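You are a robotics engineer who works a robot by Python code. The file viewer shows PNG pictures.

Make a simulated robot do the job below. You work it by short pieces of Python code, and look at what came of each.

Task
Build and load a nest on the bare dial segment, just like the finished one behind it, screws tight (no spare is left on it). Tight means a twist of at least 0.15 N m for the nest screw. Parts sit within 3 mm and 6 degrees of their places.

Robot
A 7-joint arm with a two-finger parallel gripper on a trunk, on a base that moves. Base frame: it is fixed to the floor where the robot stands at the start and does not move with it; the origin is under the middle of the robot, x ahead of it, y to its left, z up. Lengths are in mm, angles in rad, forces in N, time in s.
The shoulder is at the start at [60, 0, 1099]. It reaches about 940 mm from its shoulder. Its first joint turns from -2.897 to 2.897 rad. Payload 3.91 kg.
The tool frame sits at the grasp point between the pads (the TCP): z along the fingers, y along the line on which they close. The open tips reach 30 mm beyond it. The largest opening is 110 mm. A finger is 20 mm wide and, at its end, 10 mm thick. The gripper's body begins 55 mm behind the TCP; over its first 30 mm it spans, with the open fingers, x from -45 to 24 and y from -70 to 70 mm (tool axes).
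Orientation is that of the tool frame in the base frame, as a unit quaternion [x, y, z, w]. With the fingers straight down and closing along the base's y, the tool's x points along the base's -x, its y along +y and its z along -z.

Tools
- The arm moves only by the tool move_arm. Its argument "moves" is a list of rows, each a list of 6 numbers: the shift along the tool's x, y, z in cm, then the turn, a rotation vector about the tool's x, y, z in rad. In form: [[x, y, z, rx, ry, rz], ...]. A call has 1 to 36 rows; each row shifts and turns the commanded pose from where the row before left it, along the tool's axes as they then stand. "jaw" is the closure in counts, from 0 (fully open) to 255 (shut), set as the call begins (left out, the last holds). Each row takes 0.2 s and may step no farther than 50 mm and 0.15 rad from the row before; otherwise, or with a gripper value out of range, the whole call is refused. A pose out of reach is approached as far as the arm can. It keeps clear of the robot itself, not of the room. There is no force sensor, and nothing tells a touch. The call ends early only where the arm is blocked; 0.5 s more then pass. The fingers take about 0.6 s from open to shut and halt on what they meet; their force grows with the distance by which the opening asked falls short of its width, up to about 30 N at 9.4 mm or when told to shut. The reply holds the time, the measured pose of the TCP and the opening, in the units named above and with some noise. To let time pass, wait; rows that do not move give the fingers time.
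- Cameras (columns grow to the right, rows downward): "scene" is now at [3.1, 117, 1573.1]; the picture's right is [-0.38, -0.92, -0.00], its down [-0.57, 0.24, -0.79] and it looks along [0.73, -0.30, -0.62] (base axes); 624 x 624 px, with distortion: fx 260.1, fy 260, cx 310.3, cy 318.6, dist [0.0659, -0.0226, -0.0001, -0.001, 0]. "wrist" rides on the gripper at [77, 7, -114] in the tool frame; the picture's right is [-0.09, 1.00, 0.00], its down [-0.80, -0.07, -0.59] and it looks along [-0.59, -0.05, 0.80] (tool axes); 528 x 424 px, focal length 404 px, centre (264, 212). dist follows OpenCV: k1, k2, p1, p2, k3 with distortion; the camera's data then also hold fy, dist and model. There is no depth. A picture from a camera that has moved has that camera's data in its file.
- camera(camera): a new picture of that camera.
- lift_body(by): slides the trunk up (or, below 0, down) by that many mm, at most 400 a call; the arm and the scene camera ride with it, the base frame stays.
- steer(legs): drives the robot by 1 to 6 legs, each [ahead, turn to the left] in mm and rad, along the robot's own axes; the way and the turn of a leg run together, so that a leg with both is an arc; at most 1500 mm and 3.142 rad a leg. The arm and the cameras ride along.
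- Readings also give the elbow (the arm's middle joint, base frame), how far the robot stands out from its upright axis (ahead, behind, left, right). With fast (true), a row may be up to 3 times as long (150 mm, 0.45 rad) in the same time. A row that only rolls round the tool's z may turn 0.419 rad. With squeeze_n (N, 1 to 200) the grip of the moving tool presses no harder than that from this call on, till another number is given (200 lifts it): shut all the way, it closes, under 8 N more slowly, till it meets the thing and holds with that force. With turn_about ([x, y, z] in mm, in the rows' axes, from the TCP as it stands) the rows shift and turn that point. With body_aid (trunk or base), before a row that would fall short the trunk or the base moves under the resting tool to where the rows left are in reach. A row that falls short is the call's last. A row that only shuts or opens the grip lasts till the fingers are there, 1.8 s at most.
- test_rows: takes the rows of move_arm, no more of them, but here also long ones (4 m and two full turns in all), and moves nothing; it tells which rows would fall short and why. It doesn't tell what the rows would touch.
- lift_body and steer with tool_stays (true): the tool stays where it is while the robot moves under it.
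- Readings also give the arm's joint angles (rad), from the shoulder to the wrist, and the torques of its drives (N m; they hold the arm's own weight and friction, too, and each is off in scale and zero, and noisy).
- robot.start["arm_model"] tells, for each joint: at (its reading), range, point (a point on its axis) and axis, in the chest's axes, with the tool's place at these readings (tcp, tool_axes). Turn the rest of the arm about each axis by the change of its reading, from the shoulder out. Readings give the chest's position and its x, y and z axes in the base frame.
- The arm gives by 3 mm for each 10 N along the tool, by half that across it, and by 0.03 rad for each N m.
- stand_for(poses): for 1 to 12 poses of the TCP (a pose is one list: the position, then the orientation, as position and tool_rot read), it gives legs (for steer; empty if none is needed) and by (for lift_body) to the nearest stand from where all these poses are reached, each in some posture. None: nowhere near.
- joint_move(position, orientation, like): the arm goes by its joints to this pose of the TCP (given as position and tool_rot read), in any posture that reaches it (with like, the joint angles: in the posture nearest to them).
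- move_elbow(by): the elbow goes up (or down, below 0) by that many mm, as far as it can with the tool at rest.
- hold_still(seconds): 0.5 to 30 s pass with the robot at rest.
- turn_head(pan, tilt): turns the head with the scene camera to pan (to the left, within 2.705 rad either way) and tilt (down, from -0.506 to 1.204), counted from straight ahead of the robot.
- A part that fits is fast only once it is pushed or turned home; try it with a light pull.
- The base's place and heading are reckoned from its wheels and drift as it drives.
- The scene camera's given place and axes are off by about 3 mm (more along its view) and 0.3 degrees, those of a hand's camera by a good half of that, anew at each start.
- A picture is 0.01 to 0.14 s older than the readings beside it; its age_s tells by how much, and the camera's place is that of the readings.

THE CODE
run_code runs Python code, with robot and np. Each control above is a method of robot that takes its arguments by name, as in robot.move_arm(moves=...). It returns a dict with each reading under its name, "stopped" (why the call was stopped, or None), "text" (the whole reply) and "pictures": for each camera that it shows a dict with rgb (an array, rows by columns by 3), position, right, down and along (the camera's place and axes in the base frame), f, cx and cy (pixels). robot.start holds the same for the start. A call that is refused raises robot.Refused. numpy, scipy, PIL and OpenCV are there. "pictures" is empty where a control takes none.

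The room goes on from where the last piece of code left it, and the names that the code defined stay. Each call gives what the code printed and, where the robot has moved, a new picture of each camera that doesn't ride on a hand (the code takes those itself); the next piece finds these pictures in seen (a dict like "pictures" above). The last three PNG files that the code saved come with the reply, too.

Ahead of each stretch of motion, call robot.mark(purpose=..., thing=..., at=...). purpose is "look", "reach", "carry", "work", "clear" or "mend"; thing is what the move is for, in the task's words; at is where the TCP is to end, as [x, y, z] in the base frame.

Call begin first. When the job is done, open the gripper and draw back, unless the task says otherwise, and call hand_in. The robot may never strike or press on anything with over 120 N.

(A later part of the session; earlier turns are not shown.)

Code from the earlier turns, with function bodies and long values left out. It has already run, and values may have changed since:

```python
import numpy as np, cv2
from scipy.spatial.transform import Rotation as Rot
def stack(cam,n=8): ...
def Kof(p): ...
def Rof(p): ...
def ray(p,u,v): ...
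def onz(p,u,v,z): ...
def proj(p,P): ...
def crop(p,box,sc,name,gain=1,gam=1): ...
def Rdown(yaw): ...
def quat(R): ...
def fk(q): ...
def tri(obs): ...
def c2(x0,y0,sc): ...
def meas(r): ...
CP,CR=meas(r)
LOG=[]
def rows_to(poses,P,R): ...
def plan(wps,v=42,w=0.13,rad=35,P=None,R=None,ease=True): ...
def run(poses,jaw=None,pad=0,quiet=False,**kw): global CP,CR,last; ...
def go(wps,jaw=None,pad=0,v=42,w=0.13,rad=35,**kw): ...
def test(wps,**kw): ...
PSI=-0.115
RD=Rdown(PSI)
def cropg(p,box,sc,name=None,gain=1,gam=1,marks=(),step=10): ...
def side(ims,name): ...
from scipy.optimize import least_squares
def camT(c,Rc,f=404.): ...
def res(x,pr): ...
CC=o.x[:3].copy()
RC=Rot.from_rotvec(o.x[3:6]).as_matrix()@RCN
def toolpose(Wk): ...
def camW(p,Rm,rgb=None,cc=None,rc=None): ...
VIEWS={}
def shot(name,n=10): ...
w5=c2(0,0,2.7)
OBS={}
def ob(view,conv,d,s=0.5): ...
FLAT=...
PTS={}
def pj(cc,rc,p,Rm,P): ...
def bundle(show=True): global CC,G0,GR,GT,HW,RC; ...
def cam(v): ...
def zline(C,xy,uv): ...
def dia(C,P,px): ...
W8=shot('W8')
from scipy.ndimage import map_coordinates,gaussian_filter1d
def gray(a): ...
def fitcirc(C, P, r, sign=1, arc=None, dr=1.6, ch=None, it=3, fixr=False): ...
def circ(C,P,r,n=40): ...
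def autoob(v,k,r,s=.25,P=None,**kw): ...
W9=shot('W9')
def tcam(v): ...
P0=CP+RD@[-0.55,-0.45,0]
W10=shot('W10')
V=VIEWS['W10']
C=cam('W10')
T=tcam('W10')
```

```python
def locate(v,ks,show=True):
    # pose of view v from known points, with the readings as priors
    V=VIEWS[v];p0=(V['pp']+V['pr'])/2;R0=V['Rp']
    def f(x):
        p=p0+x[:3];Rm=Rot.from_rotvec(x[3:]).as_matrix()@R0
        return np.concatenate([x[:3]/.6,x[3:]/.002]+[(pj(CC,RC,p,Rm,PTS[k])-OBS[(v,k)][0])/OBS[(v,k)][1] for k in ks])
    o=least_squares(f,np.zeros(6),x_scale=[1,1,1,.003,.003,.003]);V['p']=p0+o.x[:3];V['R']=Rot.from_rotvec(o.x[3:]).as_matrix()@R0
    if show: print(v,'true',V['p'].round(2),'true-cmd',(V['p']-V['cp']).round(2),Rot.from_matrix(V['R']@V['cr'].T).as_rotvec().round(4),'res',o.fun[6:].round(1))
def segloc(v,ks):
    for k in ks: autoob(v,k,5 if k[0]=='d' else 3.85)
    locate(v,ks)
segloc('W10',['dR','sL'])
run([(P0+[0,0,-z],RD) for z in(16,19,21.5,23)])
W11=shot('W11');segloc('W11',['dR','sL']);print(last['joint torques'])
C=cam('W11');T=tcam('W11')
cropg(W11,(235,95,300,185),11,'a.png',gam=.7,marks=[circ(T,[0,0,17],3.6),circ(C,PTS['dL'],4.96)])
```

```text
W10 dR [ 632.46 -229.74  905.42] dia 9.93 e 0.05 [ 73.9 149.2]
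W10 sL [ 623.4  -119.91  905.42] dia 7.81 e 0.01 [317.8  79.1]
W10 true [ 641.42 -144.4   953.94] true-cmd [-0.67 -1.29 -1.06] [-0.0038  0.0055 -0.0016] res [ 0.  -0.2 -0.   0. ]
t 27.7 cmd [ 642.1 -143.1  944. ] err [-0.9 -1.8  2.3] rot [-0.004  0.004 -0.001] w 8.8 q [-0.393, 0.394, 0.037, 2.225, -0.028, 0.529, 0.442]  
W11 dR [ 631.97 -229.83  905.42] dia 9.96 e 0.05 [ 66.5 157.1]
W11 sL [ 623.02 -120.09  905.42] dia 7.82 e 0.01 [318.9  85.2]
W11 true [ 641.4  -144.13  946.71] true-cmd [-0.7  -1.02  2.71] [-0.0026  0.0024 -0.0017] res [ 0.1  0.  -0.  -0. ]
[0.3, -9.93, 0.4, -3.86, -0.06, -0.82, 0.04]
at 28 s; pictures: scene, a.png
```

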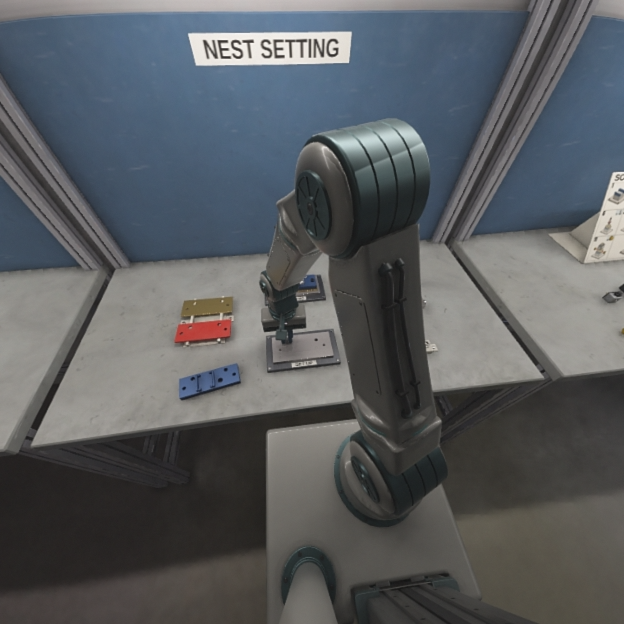

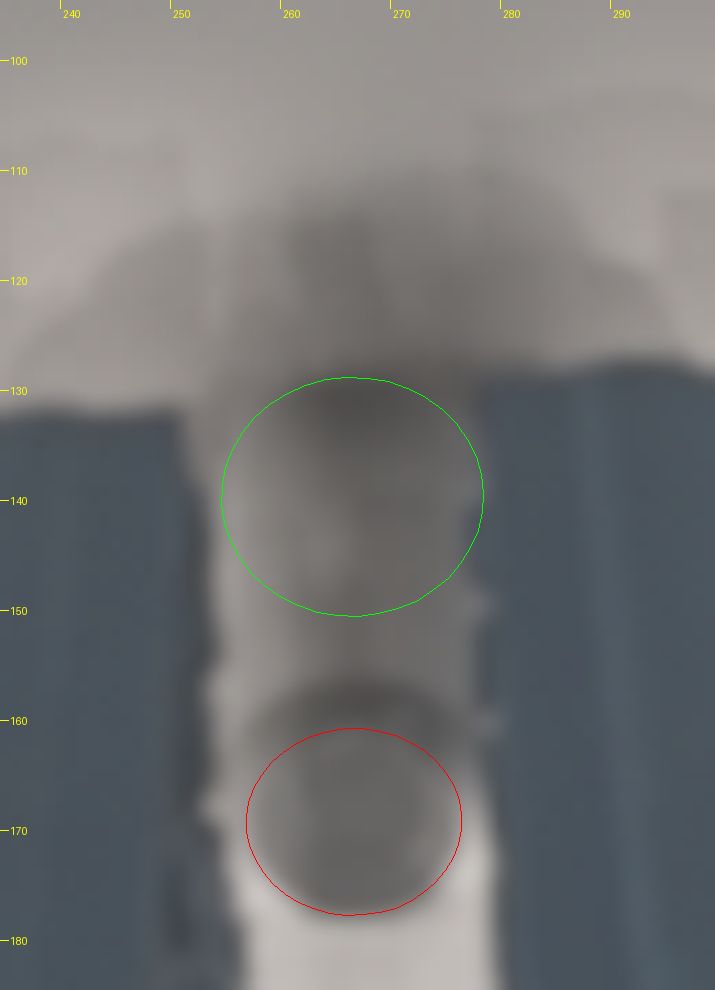

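```python
robot.mark(purpose='clear',thing='first dowel pin',at=[641.4,-144,975])
run([(CP+[0,0,2],RD),(CP+[0,0,3],RD)],jaw=192)
robot.mark(purpose='reach',thing='second dowel pin',at=[552.1,-433.2,936.4])
go([((CP[0],CP[1],980),RD),((552.3,-431.4,975),RD),((552.3,-431.4,937),RD)],rad=18)
W12=shot('W12');T=tcam('W12')
print(fitcirc(T,[0,0,17],3.5,sign=1,dr=.8))
cropg(W12,(190,100,340,220),8,'b.png',gam=.7,marks=[circ(T,[0,0,17],3.6)])
```

```text
t 28.4 cmd [ 642.1 -143.1  947. ] err [ 0.2 -1.3 -1.6] rot [-0.004  0.004 -0.001] w 27.8 q [-0.391, 0.393, 0.037, 2.227, -0.03, 0.525, 0.442]  
t 30.9 cmd [ 552.3 -431.4  937. ] err [ 0.8 -0.9 -1.1] rot [-0.004  0.006 -0.001] w 27.8 q [0.319, 0.325, -0.122, 2.409, 0.089, 0.415, -0.527]  
(array([-0.16529598, -0.17208508, 17.        ]), np.float64(3.468977529076603), np.float64(0.06987953086352201))
at 31 s; pictures: scene, b.png
```

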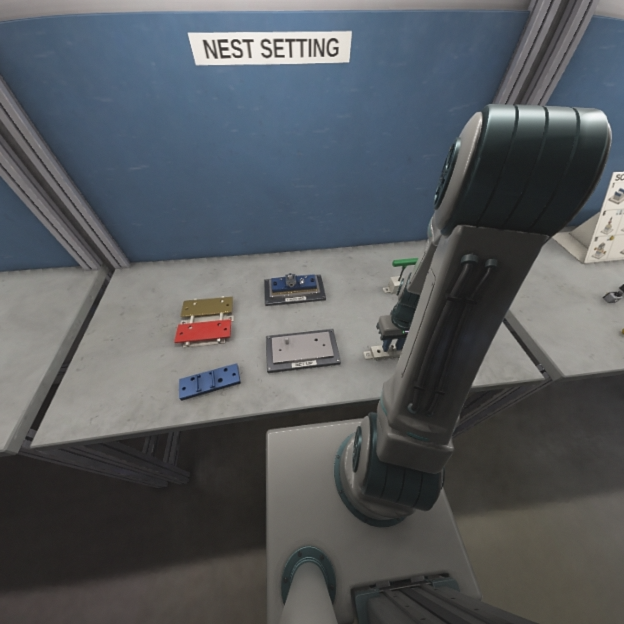

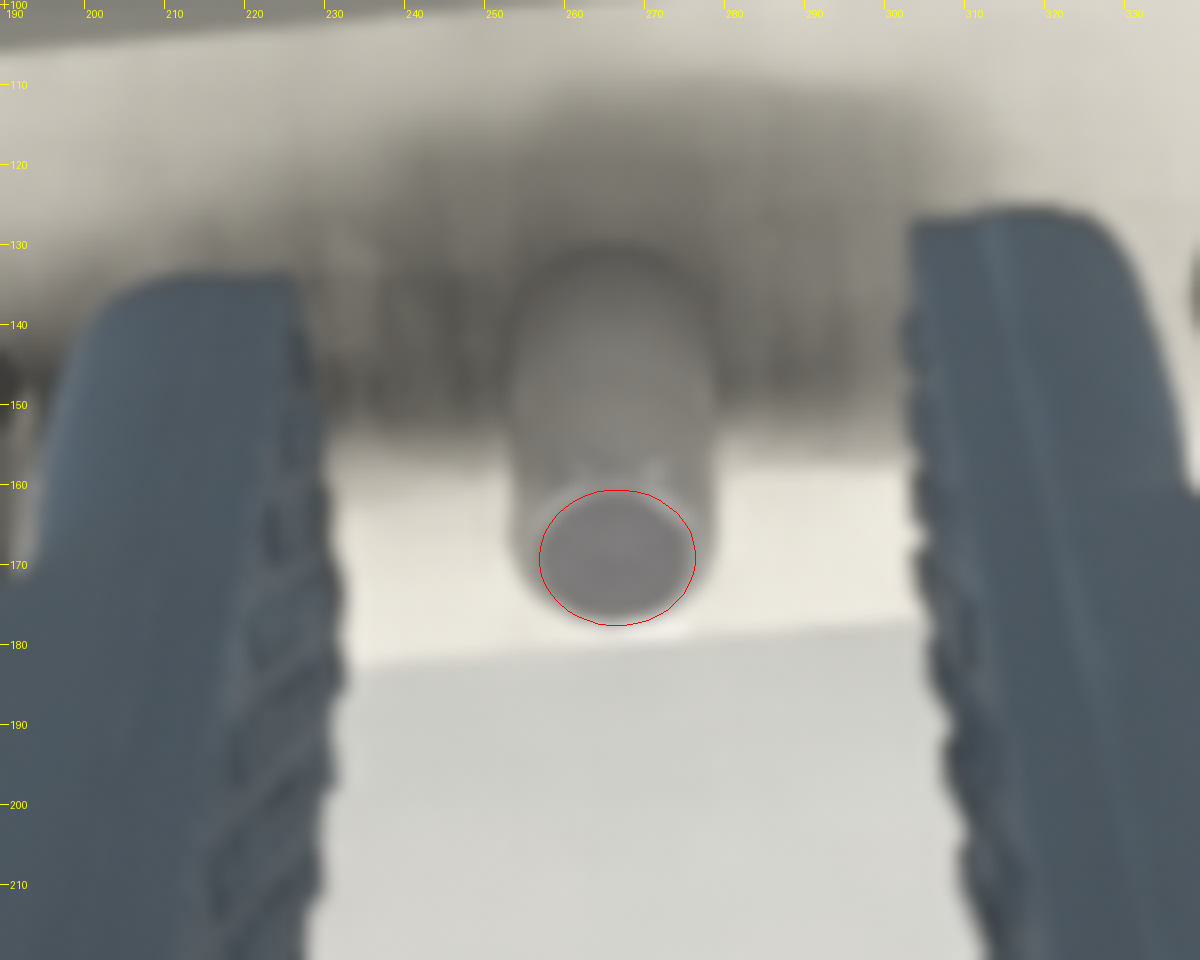

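```python
run([],jaw=255,pad=2)
robot.mark(purpose='carry',thing='second dowel pin',at=[632,-229.6,965])
go([((CP[0],CP[1],980),RD),((632.6,-228.6,980),RD),((632.6,-228.6,965),RD)],rad=14,v=35)
W13=shot('W13');segloc('W13',['sL','sR'])
V=VIEWS['W13'];C=cam('W13');T=tcam('W13')
print('hole in tool',V['R'].T@(PTS['dR']-V['p']))
print('top',fitcirc(T,[0,0,17],3.5,sign=-1,dr=.8),'tip',fitcirc(T,[0,0,52.5],3.7,sign=-1,arc=(0,.9),fixr=True,dr=1.5),fitcirc(tcam('W9'),[0,0,52.5],3.7,sign=-1,arc=(0,.9),fixr=True,dr=1.5))
side([cropg(W13,(235,95,300,185),9,gam=.7,marks=[circ(T,[0,0,17],3.6),circ(T,[0,0,52.5],3.7),circ(C,PTS['dR'],4.96)]),cropg(W13,(380,50,500,150),7,marks=[circ(C,[*PTS['dL'][:2],929.7],3.6)])],'a.png')
```

```text
t 31.6 cmd [ 552.3 -431.4  937. ] err [ 0.6 -0.8 -1. ] rot [-0.004  0.004 -0.001] w 8.4 q [0.319, 0.325, -0.122, 2.409, 0.089, 0.415, -0.527]  
t 33.8 cmd [ 632.6 -228.6  965. ] err [ 1.4 -1.6  0.3] rot [-0.004  0.006 -0.001] w 8.4 q [-0.197, 0.307, 0.009, 2.293, -0.005, 0.546, 0.201]  
W13 sL [ 623.67 -119.86  905.42] dia 7.68 e 0.05 [528.1  47.4]
W13 sR [ 609.5  -247.46  905.42] dia 7.76 e 0.04 [214.2  77.4]
W13 true [ 633.39 -229.69  964.1 ] true-cmd [ 0.79 -1.09 -0.9 ] [-0.003   0.0035 -0.0014] res [-0.1 -0.2  0.2  0. ]
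hole in tool [ 1.21501923  0.14812916 58.67670321]
top (array([ 0.19526717,  0.08691865, 17.        ]), np.float64(3.6337690854321556), np.float64(0.04917574804196967)) tip (array([ 0.81961273, -0.17802191, 52.5       ]), 3.7, np.float64(0.08652214392899589)) (array([ 0.49207941,  0.22828886, 52.5       ]), 3.7, np.float64(0.092459981024414))
at 34 s; pictures: scene, a.png
```

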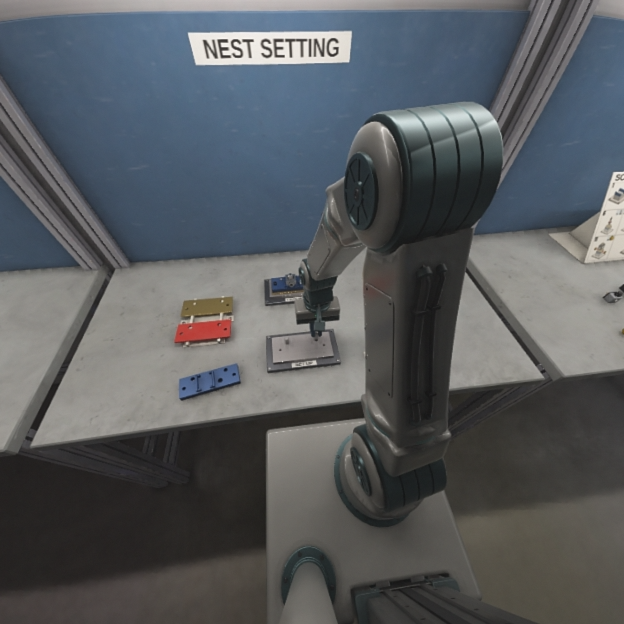

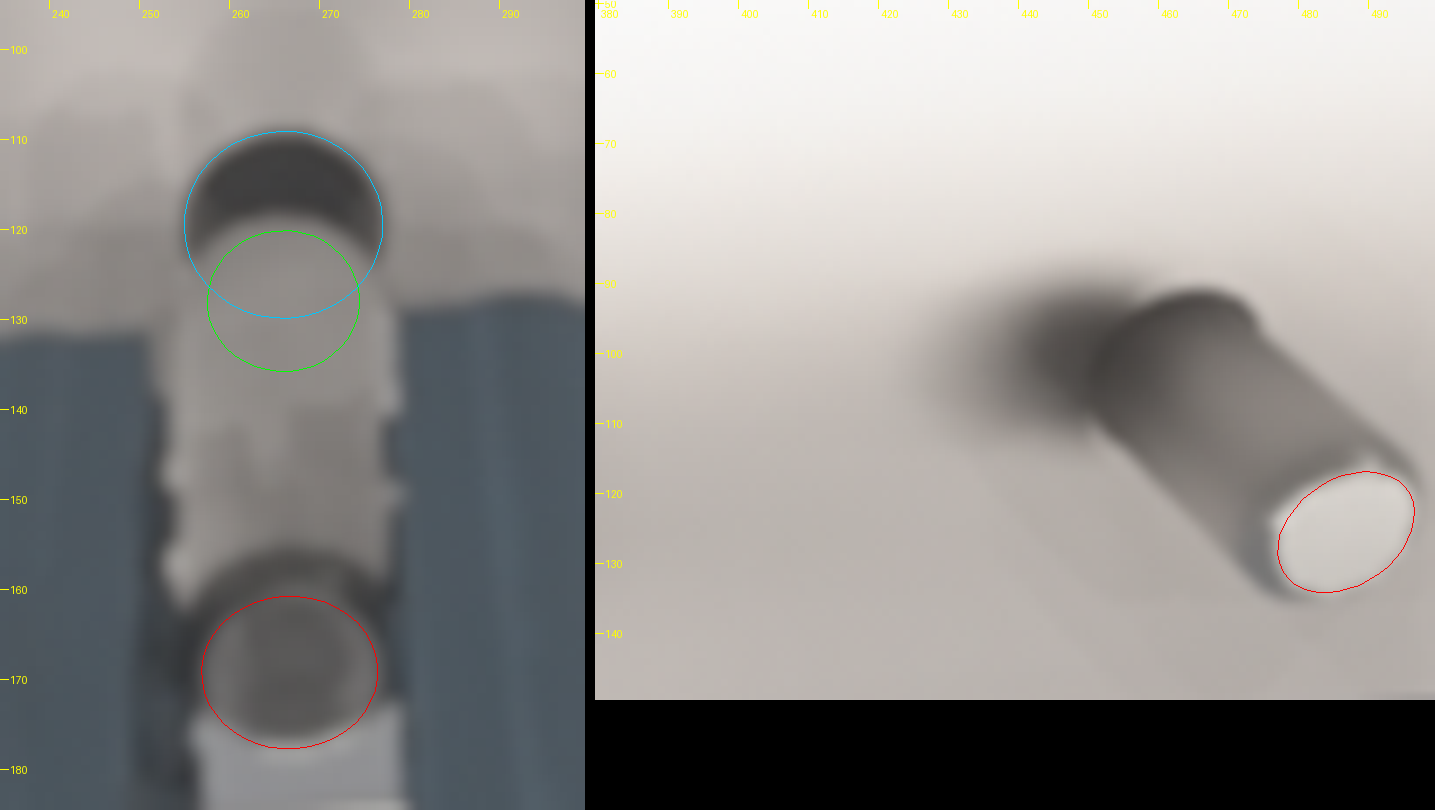

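```python
robot.mark(purpose='carry',thing='second dowel pin into the segment',at=[632,-229.6,946.5])
P0=CP+RD@[0.6,0.3,0]
run([(P0+[0,0,-z],RD) for z in(3,6,9,12)])
W14=shot('W14');V=VIEWS['W14'];zz=(V['pp'][2]+V['pr'][2]+V['pf'][2]+.7)/3;print('z',zz,'cmd',CP[2],last['joint torques'])
if zz-CP[2]<0.8:
    run([(P0+[0,0,-z],RD) for z in(16,19,21)])
    W15=shot('W15');segloc('W15',['sR']);print(last['joint torques'])
    C=cam('W15');T=tcam('W15')
    cropg(W15,(235,95,300,185),11,'a.png',gam=.7,marks=[circ(T,[0,0,17],3.6),circ(C,PTS['dR'],4.96)])
```

```text
t 34.9 cmd [ 632.  -228.2  953. ] err [ 0.6 -0.6 -1.3] rot [-0.004  0.006 -0.001] w 8.4 q [-0.199, 0.333, 0.009, 2.304, -0.007, 0.508, 0.202]  
z 952.214963560837 cmd 953.0 [-0.07, -13.11, 0.86, -3.7, 0.08, 0.01, 0.03]
t 35.7 cmd [ 632.  -228.2  944. ] err [ 0.2 -0.7  2.8] rot [ 0.     0.    -0.003] w 8.4 q [-0.195, 0.349, 0.009, 2.307, -0.005, 0.487, 0.199]  
W15 sR [ 609.25 -246.35  905.42] dia 7.75 e 0.03 [209.9  94.9]
W15 true [ 632.22 -229.49  946.69] true-cmd [ 0.18 -1.26  2.69] [-0.002   0.0014 -0.0022] res [-0.2 -0. ]
[0.9, -9.68, 0.47, -1.76, -0.03, -0.11, 0.01]
at 36 s; pictures: scene, a.png
```

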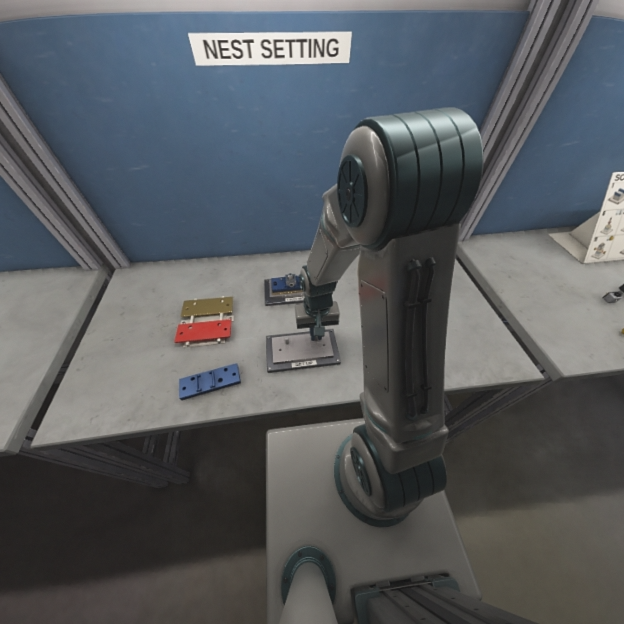

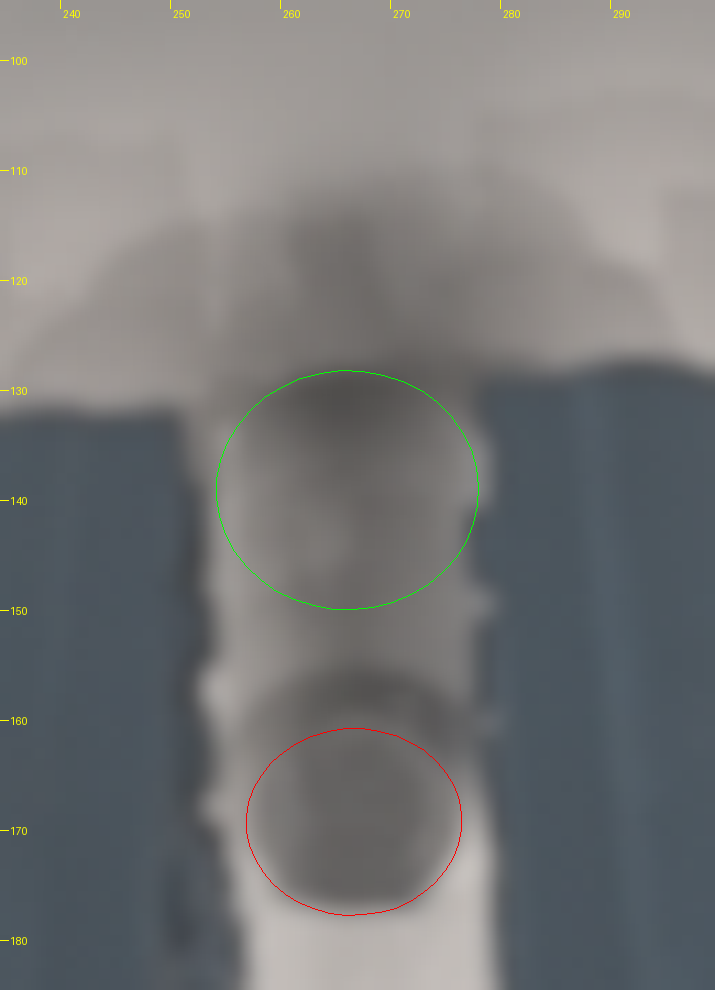

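```python
RQ=Rdown(PSI+np.pi/2)
test([((632,-228,985),RD),((832,70,985),RQ),((832,76,925),RQ)])
robot.mark(purpose='clear',thing='second dowel pin',at=[632,-229.6,975])
run([(CP+[0,0,2],RD),(CP+[0,0,3],RD)],jaw=74)
robot.mark(purpose='reach',thing='brass shim',at=[832,76,930])
go([((CP[0],CP[1],985),RD),((832,76,985),RQ)],rad=20)
W16=shot('W16')
cropg(W16,(0,0,528,280),2.7,'a.png',step=20)
```

```text
every row is in reach
t 36.7 cmd [ 632.  -228.2  947. ] err [ 0.3 -2.6  0.2] rot [-0.008  0.006 -0.003] w 77.9 q [-0.206, 0.347, 0.003, 2.307, -0.014, 0.492, 0.211]  
t 40.0 cmd [832.  76. 985.] err [-0.3 -1.4 -2.2] rot [-0.005  0.006  0.002] w 77.9 q [-0.469, 0.929, 0.384, 1.122, -0.337, 1.159, -0.737]
at 40 s; pictures: scene, a.png
```

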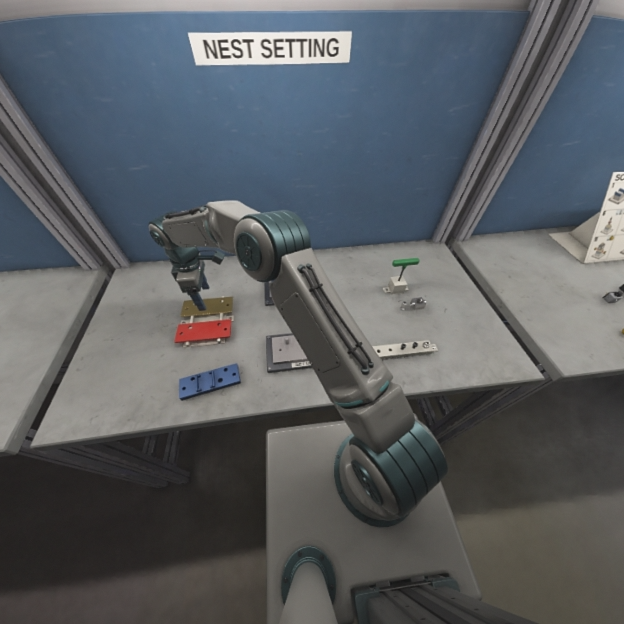

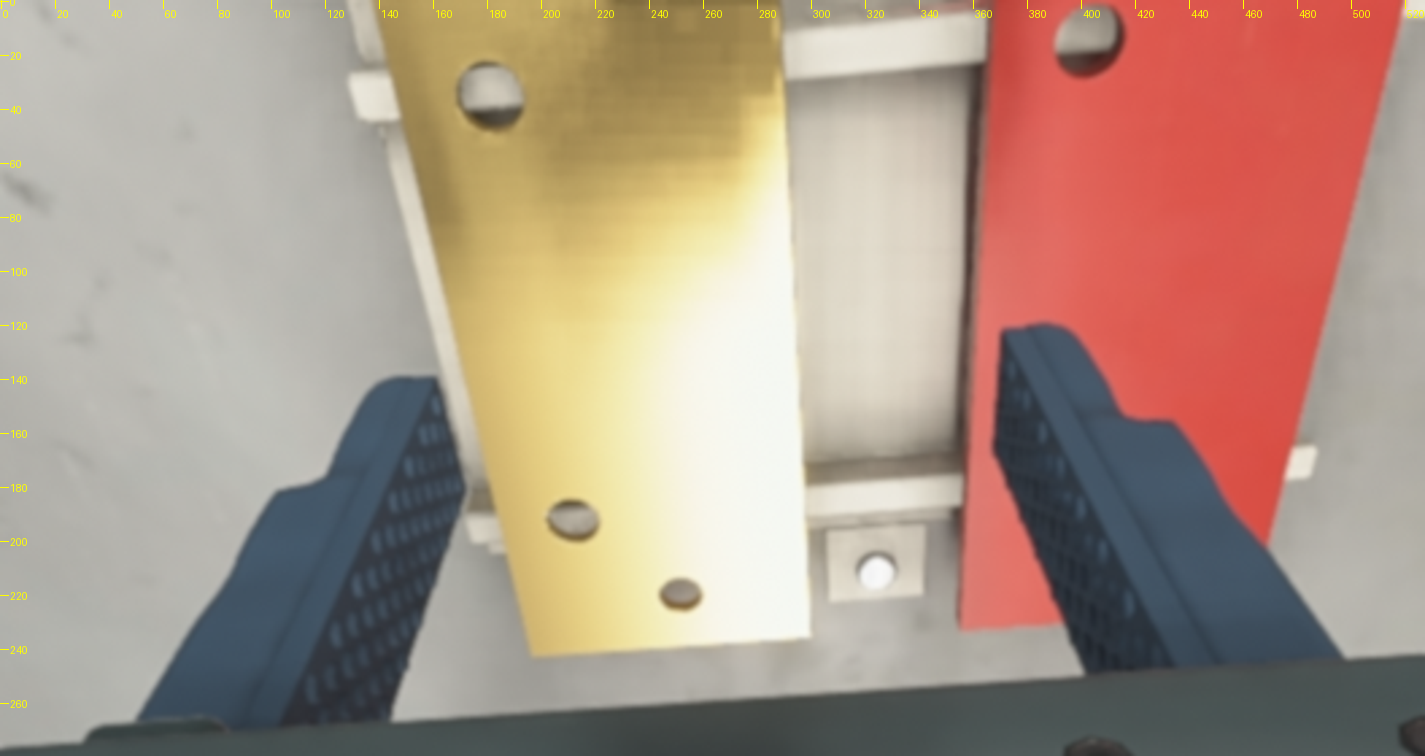

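```python
C=cam('W16')
def holefit(C,uv,z,r,**kw):
    P,r,e=fitcirc(C,onz(C,*uv,z),r,**kw);return P,r,e,proj(C,P)[0]
B=(0,0,1.)
for z in(895,900,905):
    h1=holefit(C,w5(491,96),z,5.6,ch=(.5,.5,-1));h2=holefit(C,w5(573,520),z,5.6,ch=(1,1,-.5));h3=holefit(C,w5(680,594),z,4.8)
    print(z,[(h[0].round(2),round(2*h[1],2),round(h[2],2)) for h in(h1,h2,h3)],np.linalg.norm(h1[0]-h2[0]))
    print('   ',[onz(C,*w5(*q),z).round(1) for q in[(531,657),(811,637),(374,0),(779,0),(959,630),(988,0)]])
cropg(W16,(150,10,290,240),4,'a.png',marks=[circ(C,h[0],h[1]) for h in(h1,h2,h3)])
```

```text
895 [(array([862.81,  37.65, 895.  ]), np.float64(10.83), np.float64(0.11)), (array([872.71, 125.11, 895.  ]), np.float64(11.21), np.float64(0.09)), (array([854.02, 149.73, 895.  ]), np.float64(9.57), np.float64(0.06))] 88.01224103150084
    [array([893.4, 160.8, 895. ]), array([826.5, 168.3, 895. ]), array([877.2,  19.7, 895. ]), array([812. ,  32.9, 895. ]), array([791.9, 173.2, 895. ]), array([778.3,  39.7, 895. ])]
900 [(array([861.72,  36.75, 900.  ]), np.float64(10.59), np.float64(0.13)), (array([871.36, 122.02, 900.  ]), np.float64(10.95), np.float64(0.09)), (array([853.11, 146.04, 900.  ]), np.float64(9.32), np.float64(0.05))] 85.81613062673127
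    [array([891.5, 156.8, 900. ]), array([826.3, 164.1, 900. ]), array([875.7,  19.3, 900. ]), array([812.2,  32.1, 900. ]), array([792.5, 168.9, 900. ]), array([779.3,  38.7, 900. ])]
905 [(array([860.72,  35.87, 905.  ]), np.float64(10.5), np.float64(0.13)), (array([870.  , 118.93, 905.  ]), np.float64(10.67), np.float64(0.09)), (array([852.22, 142.33, 905.  ]), np.float64(9.08), np.float64(0.05))] 83.57264709266653
    [array([889.7, 152.8, 905. ]), array([826.1, 159.9, 905. ]), array([874.2,  18.8, 905. ]), array([812.3,  31.3, 905. ]), array([793.2, 164.6, 905. ]), array([780.3,  37.8, 905. ])]
at 40 s; pictures: a.png
```

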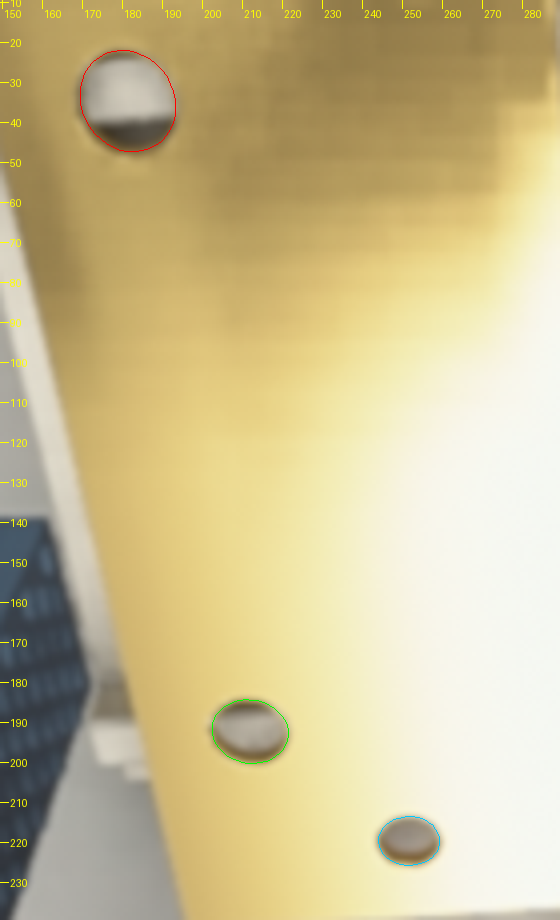

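```python
U=np.array([np.cos(-.114),np.sin(-.114),0]);Vv=np.array([-U[1],U[0],0])
def truep(v): V=VIEWS[v];return V.get('p',(V['pp']+V['pr'])/2)
PTS['bR']=holefit(C,w5(491,96),899.6,5.4,ch=(.5,.5,-1))[0];PTS['bL']=holefit(C,w5(573,520),899.6,5.5,ch=(1,1,-.5))[0]
cen=PTS['bL']-42*Vv-16.8*U
off=truep('W16')-CP;print(cen,off)
tg=np.array([cen[0],cen[1],924.3])-off
robot.mark(purpose='reach',thing='brass shim',at=[float(cen[0]),float(cen[1]),924.3])
go([(tg+[0,0,28],RQ),(tg,RQ)],v=28,rad=12)
W17=shot('W17');C=cam('W17')
cropg(W17,(0,0,528,280),2.7,'a.png',step=20,marks=[circ(C,PTS[k],5.45) for k in('bR','bL')])
```

```text
[849.98789413  82.44485675 899.6       ] [-0.98199444 -0.58253923 -1.7632766 ]
t 41.3 cmd [851.   83.  926.1] err [ 0.  -1.6 -2.6] rot [-0.005  0.006  0.002] w 77.9 q [-0.49, 1.063, 0.363, 1.025, -0.354, 1.117, -0.747]
at 41 s; pictures: scene, a.png
```

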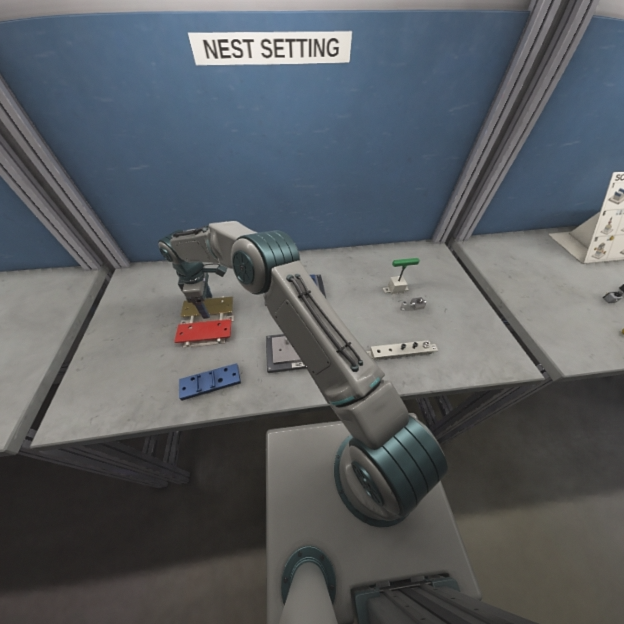

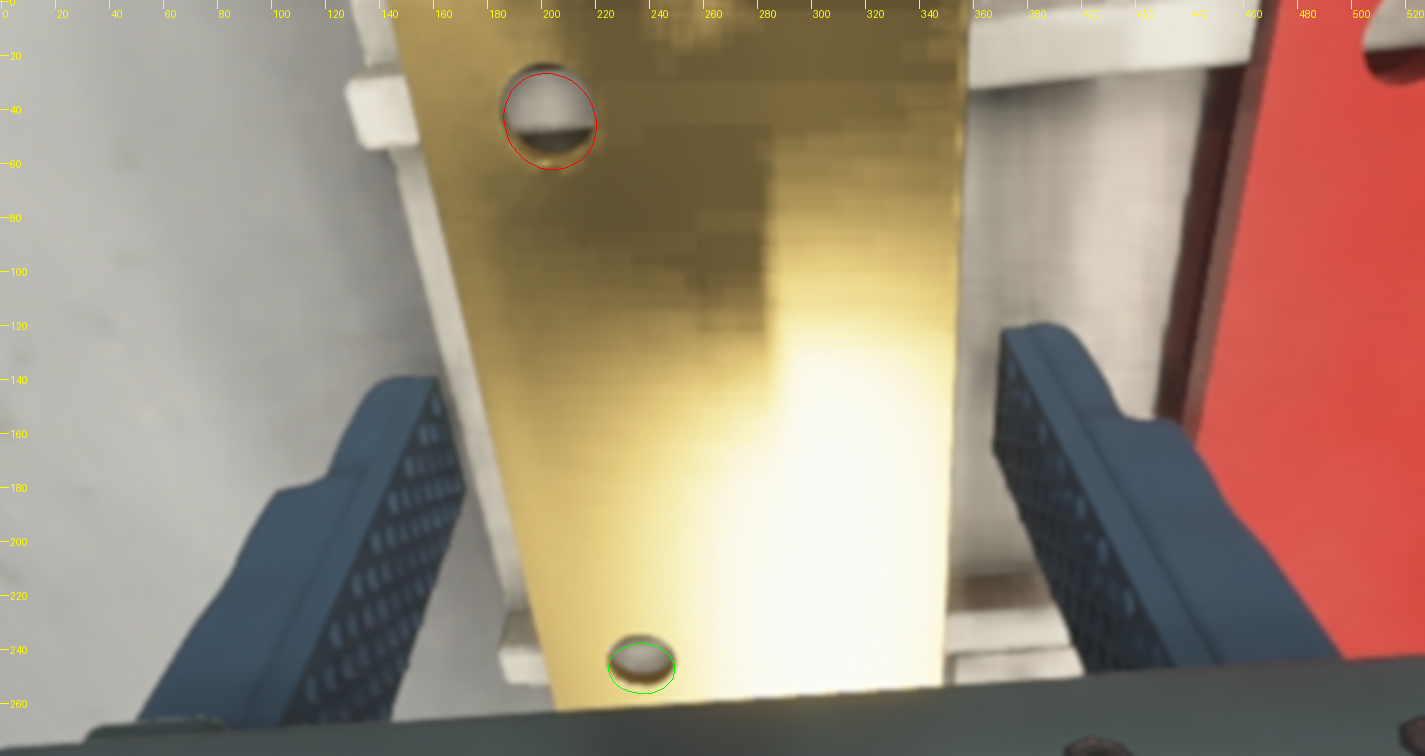

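```python
T=tcam('W17')
def pair(T,uv1,uv2,r,D=86.0,z=24,kw1={},kw2={}):
    for i in range(3):
        h1=holefit(T,uv1,z,r,**kw1);h2=holefit(T,uv2,z,r,**kw2);uv1,uv2=h1[3],h2[3]
        z=T['position'][2]+(z-T['position'][2])*D/np.linalg.norm(h1[0]-h2[0])
    return onz(T,*uv1,z),onz(T,*uv2,z),h1,h2
a,b,h1,h2=pair(T,w5(546,115),w5(641,660),5.45,kw1=dict(ch=(.5,.5,-1),dr=1),kw2=dict(ch=(1,1,-.5),dr=1))
print(a.round(2),b.round(2),h1[1:3],h2[1:3])
side([cropg(W17,(175,15,230,70),11,marks=[circ(T,h1[0],h1[1])]),cropg(W17,(210,220,265,265),11,marks=[circ(T,h2[0],h2[1])])],'a.png')
print([onz(T,*w5(*q),a[2]).round(1) for q in[(392,0),(554,708),(969,0),(944,685)]])
```

```text
[ 44.92 -16.44  23.98] [-41.08 -16.47  23.98] (np.float64(5.171457731455494), np.float64(0.10636741939823825)) (np.float64(5.516265404374151), np.float64(0.03017075631912558))
[array([ 57.9, -31.9,  24. ]), array([-50.3, -32.7,  24. ]), array([52.2, 32.1, 24. ]), array([-51. ,  33.2,  24. ])]
at 41 s; pictures: a.png
```

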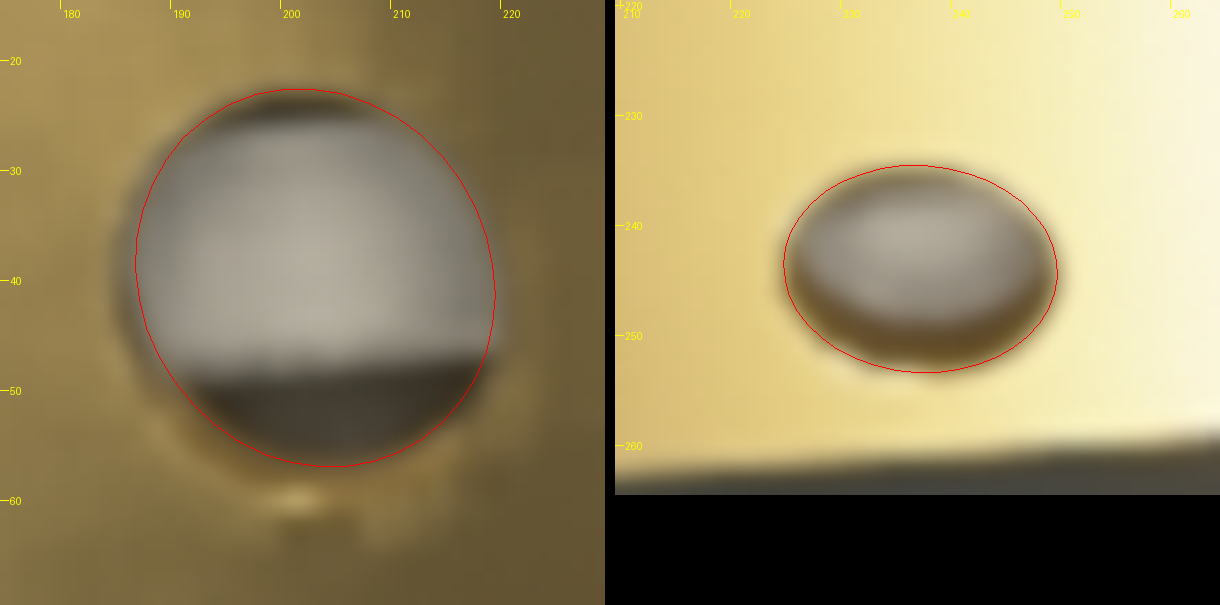

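```python
run([],jaw=255,pad=2)
print(last['joint torques'])
robot.mark(purpose='carry',thing='brass shim',at=[620,-186,968])
go([(CP+[0,0,45],RQ)],v=30)
W18=shot('W18');T=tcam('W18');print(last['joint torques'])
cropg(W18,(0,0,528,280),2.7,'a.png',step=20,marks=[circ(T,a,5.5),circ(T,b,5.5)])
```

```text
t 42.1 cmd [851.   83.  926.1] err [-0.2 -2.  -2.3] rot [-0.003  0.003  0.002] w 65.5 q [-0.487, 1.059, 0.365, 1.031, -0.354, 1.112, -0.749]  
[0.26, -25.78, 3.4, -6.45, 0.23, -0.05, 0.03]
t 43.3 cmd [851.   83.  971.1] err [ 0.7 -1.  -2.8] rot [-0.002  0.006  0.002] w 65.5 q [-0.485, 1.005, 0.375, 1.009, -0.339, 1.189, -0.757]  
[0.35, -27.49, 3.46, -8.07, 0.08, 0.04, -0.02]
at 43 s; pictures: scene, a.png
```

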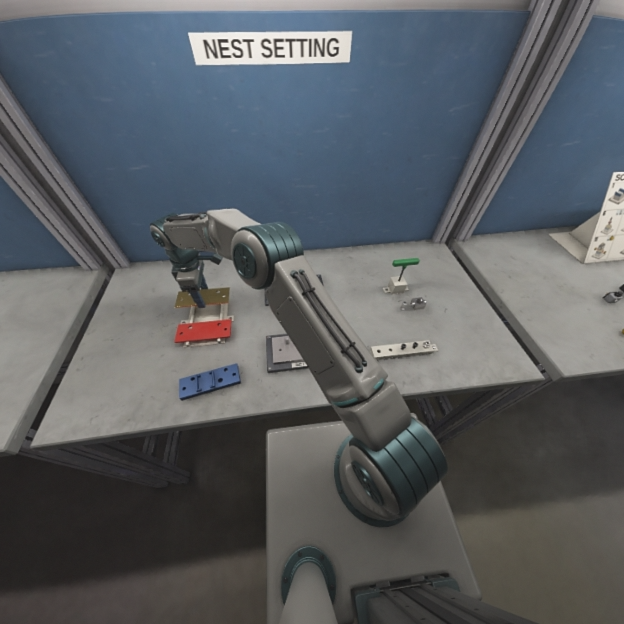

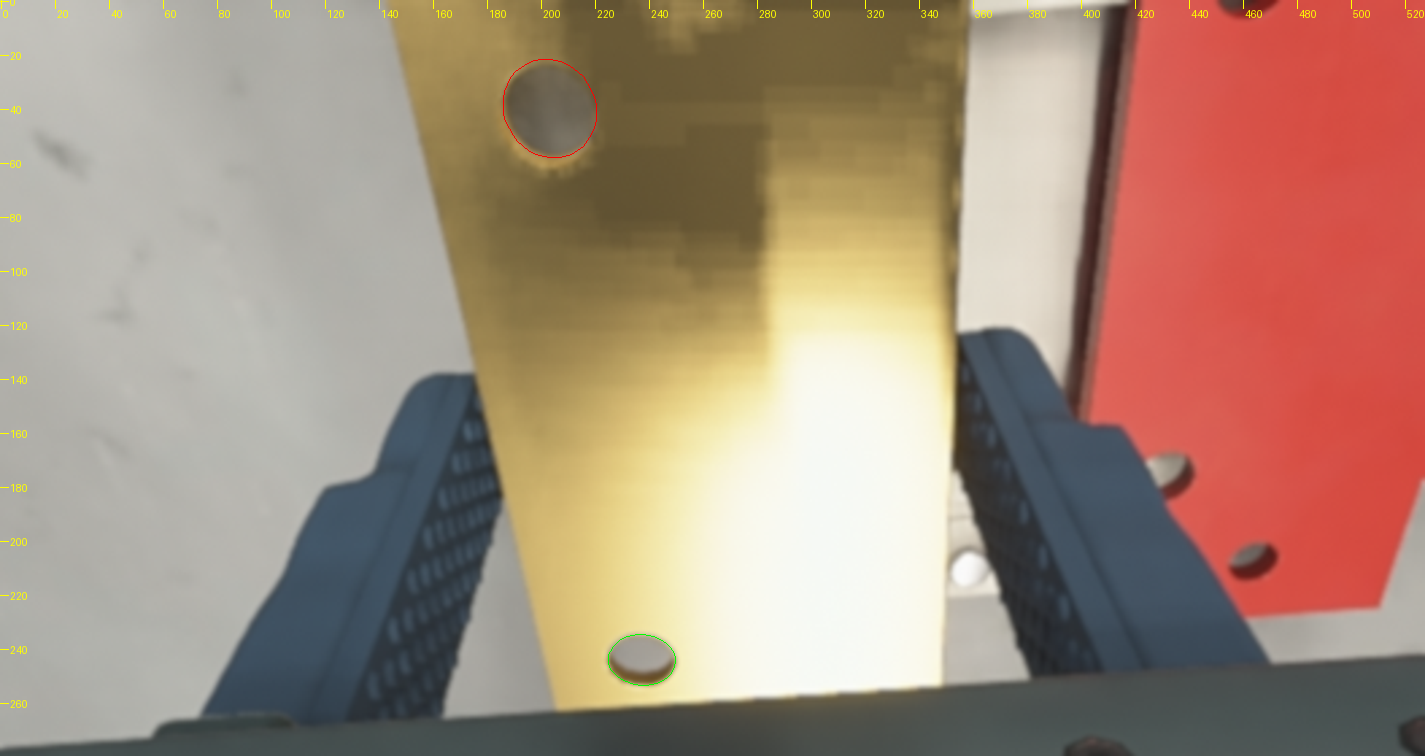

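```python
SY=-0.110;U=np.array([np.cos(SY),np.sin(SY),0]);Vv=np.array([-U[1],U[0],0]);RQ=Rdown(SY+np.pi/2);RD=Rdown(SY)
tg=PTS['dR']+44.4*Vv-16.5*U;tg[2]=961.5
off=np.array([-0.3,-1.1,-1.7])
robot.mark(purpose='carry',thing='brass shim',at=[float(x) for x in tg])
go([(tg-off+[0,0,14],RQ),(tg-off,RQ)],rad=14)
W19=shot('W19');C=cam('W19');T=tcam('W19')
DT=[np.array([*PTS[k][:2],929.7]) for k in('dR','dL')]
cropg(W19,(0,0,528,280),2.7,'a.png',step=20,marks=[circ(C,d,3.6) for d in DT])
side([cropg(W19,(175,10,230,70),11,marks=[circ(C,DT[0],3.6),circ(T,[44.4,-16.5,24.5],5.5)]),cropg(W19,(210,215,265,265),11,marks=[circ(C,DT[1],3.6),circ(T,[-41.5,-16.5,24.5],5.5)])],'b.png')
```

```text
t 45.8 cmd [ 620.8 -182.5  963.2] err [-0.9 -1.8 -3.3] rot [-0.003  0.006 -0.006] w 65.5 q [0.035, 0.326, 0.415, 2.316, -0.255, 0.545, -1.004]
at 46 s; pictures: scene, a.png, b.png
```

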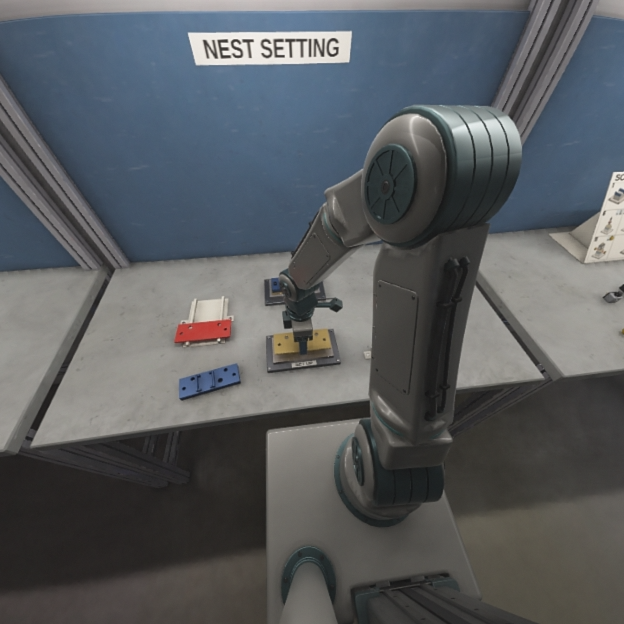

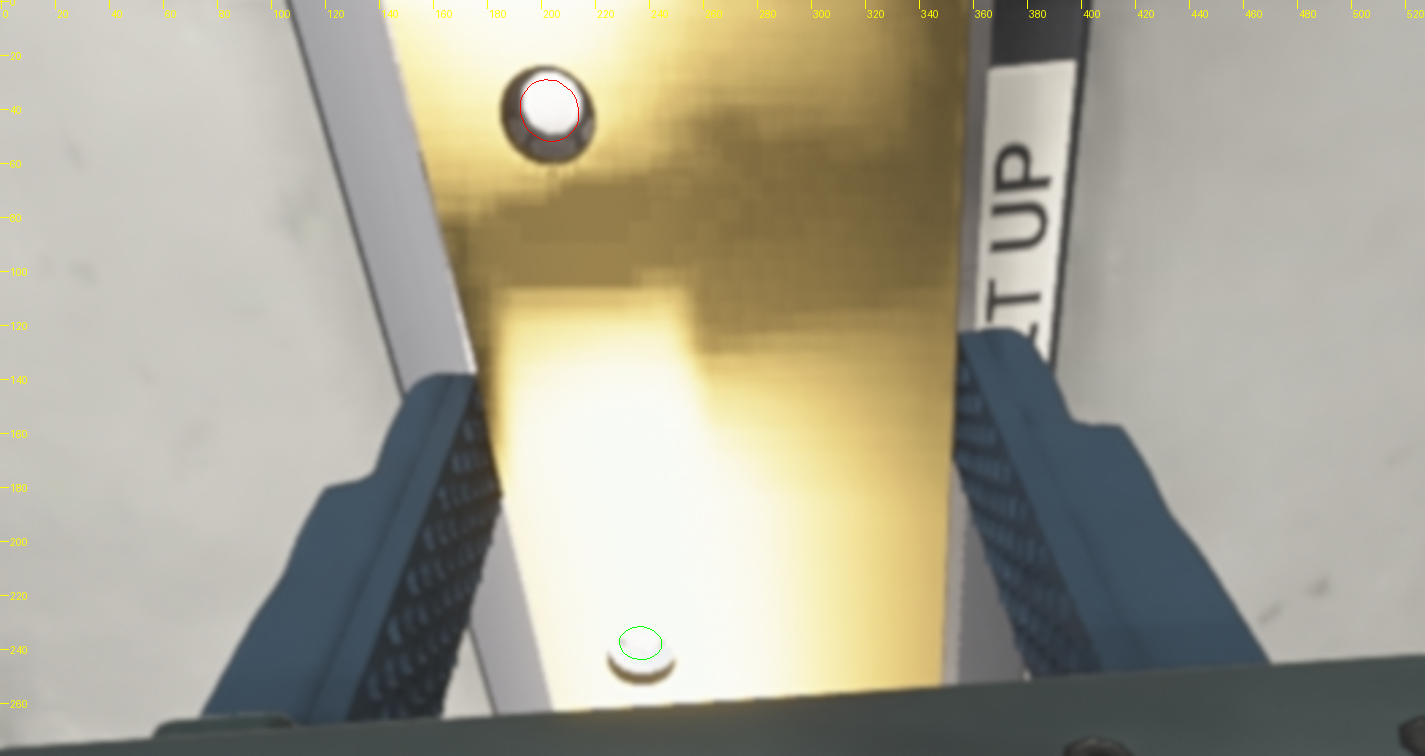

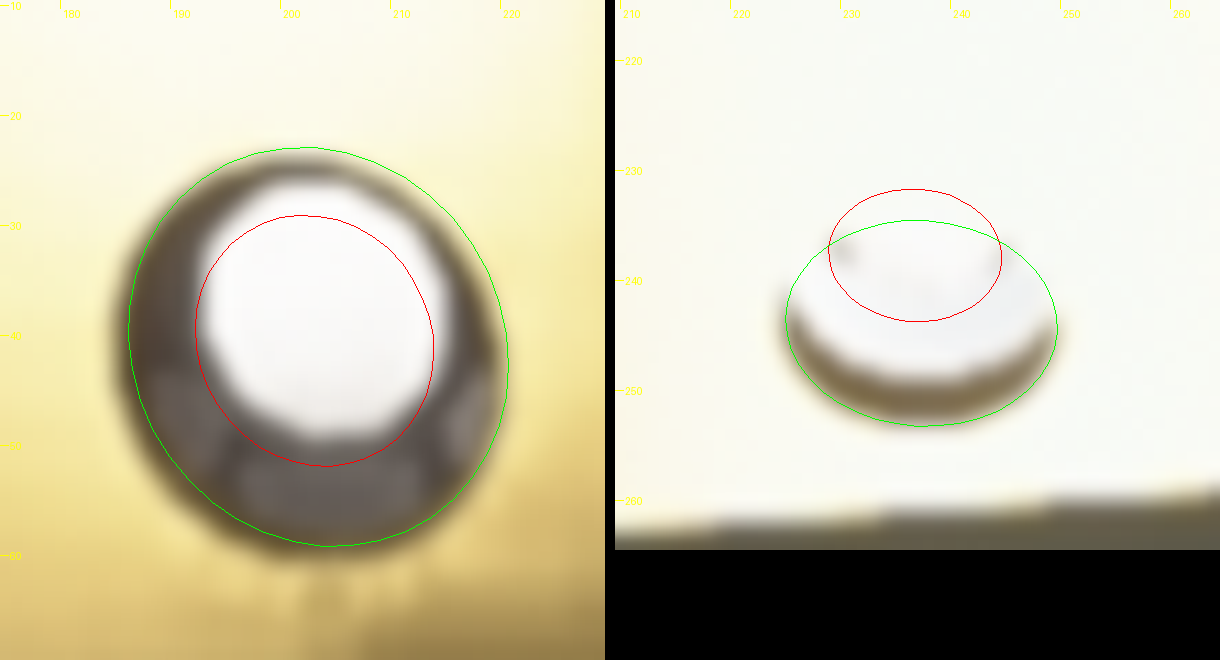

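```python
V=VIEWS['W19'];p=truep('W19');print(p,V['pf'],Rot.from_matrix(V['Rp']@CR.T).as_rotvec())
zt=[(V['Rp'].T@(d-p)) for d in DT];print(zt)
hn=fitcirc(T,[44.4,-16.5,24.5],5.5,dr=1);print('near hole',hn)
dn=fitcirc(T,onz(T,203.7,37.5,zt[0][2]),3.6,sign=-1,dr=.8);print('near dowel',dn)
print('far hole',fitcirc(tcam('W18'),[-41.5,-16.5,24.5],5.5,dr=1),'far dowel',onz(T,237.4,237.3,zt[1][2]))
print('base edges',[onz(C,*w5(*q),893.4).round(1) for q in[(290,0),(403,398),(470,630),(497,713),(1089,0),(1053,365)]])
print(PTS['baseBR'],PTS['segBR'],PTS['segbolt'])
cropg(W19,(215,222,260,258),25,'a.png',gam=6)
```

```text
[ 619.56605127 -184.51056653  960.15599524] [ 620.80836061 -185.48207094  960.51530671] [-0.00197698  0.00248394 -0.00376596]
[array([ 43.29787655, -17.53602016,  30.51380517]), array([-42.68691013, -17.21655732,  30.32174915])]
near hole (array([ 44.06190109, -16.84610764,  24.5       ]), np.float64(5.646129274069887), np.float64(0.03255827650104935))
near dowel (array([ 44.12439395, -17.11784711,  30.51380517]), np.float64(3.632493188723385), np.float64(0.047783827988253647))
far hole (array([-41.40405623, -16.51627304,  24.5       ]), np.float64(5.563947731614385), np.float64(0.03330802498822871)) far dowel [-42.43130669 -16.90230332  30.32174915]
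base edges [array([ 671.4, -244.6,  893.4]), array([ 678.8, -180.1,  893.4]), array([ 684.8, -125.8,  893.4]), array([ 686.8, -101.7,  893.4]), array([ 556.6, -221. ,  893.4]), array([ 563. , -162.8,  893.4])]
[ 667.2136082  -293.87918536  892.72546813] [ 652.33842455 -274.40136102  905.41164803] [ 660.79288083 -286.29434085  894.47080985]
at 46 s; pictures: a.png
```

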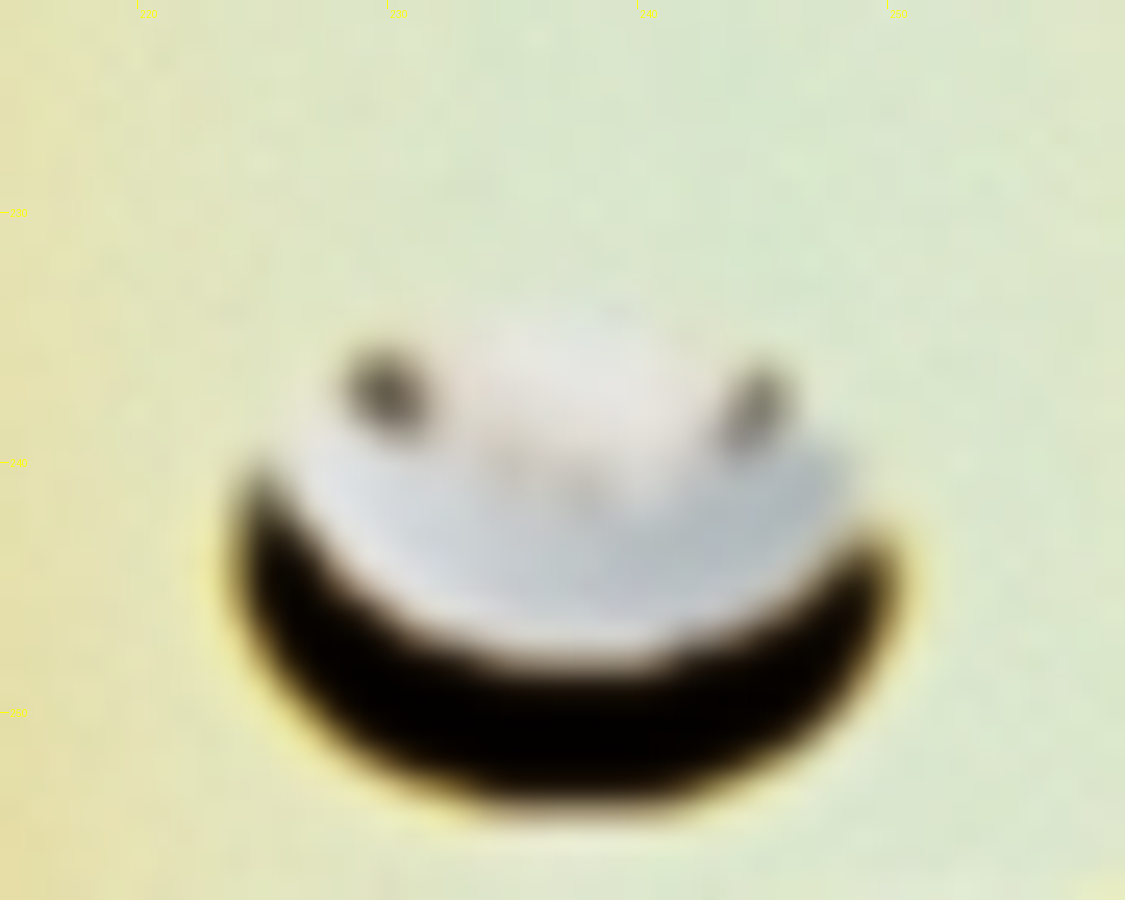

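```python
robot.mark(purpose='carry',thing='brass shim onto the dowels',at=[619.9,-184.5,936])
P0=CP+RQ@[0,-0.3,0]
run([(P0+[0,0,-z],RQ) for z in(2,5,9,15,21,24.2)])
W20=shot('W20');C=cam('W20');T=tcam('W20');print(truep('W20'),last['joint torques'])
cropg(W20,(0,0,528,280),2.7,'a.png',step=20,marks=[circ(C,d,3.6) for d in DT]+[circ(T,hn[0],5.6),circ(T,[-41.4,-16.5,24.5],5.6)])
```

```text
t 47.3 cmd [ 621.1 -182.6  939. ] err [ 1.3 -1.4  0.2] rot [-0.003  0.006 -0.003] w 65.5 q [-0.002, 0.386, 0.377, 2.325, -0.307, 0.48, -0.955]  
[ 620.71516133 -184.01245707  939.06556471] [-0.34, -13.87, 1.78, -4.32, 0.01, -0.04, 0.03]
at 47 s; pictures: scene, a.png
```

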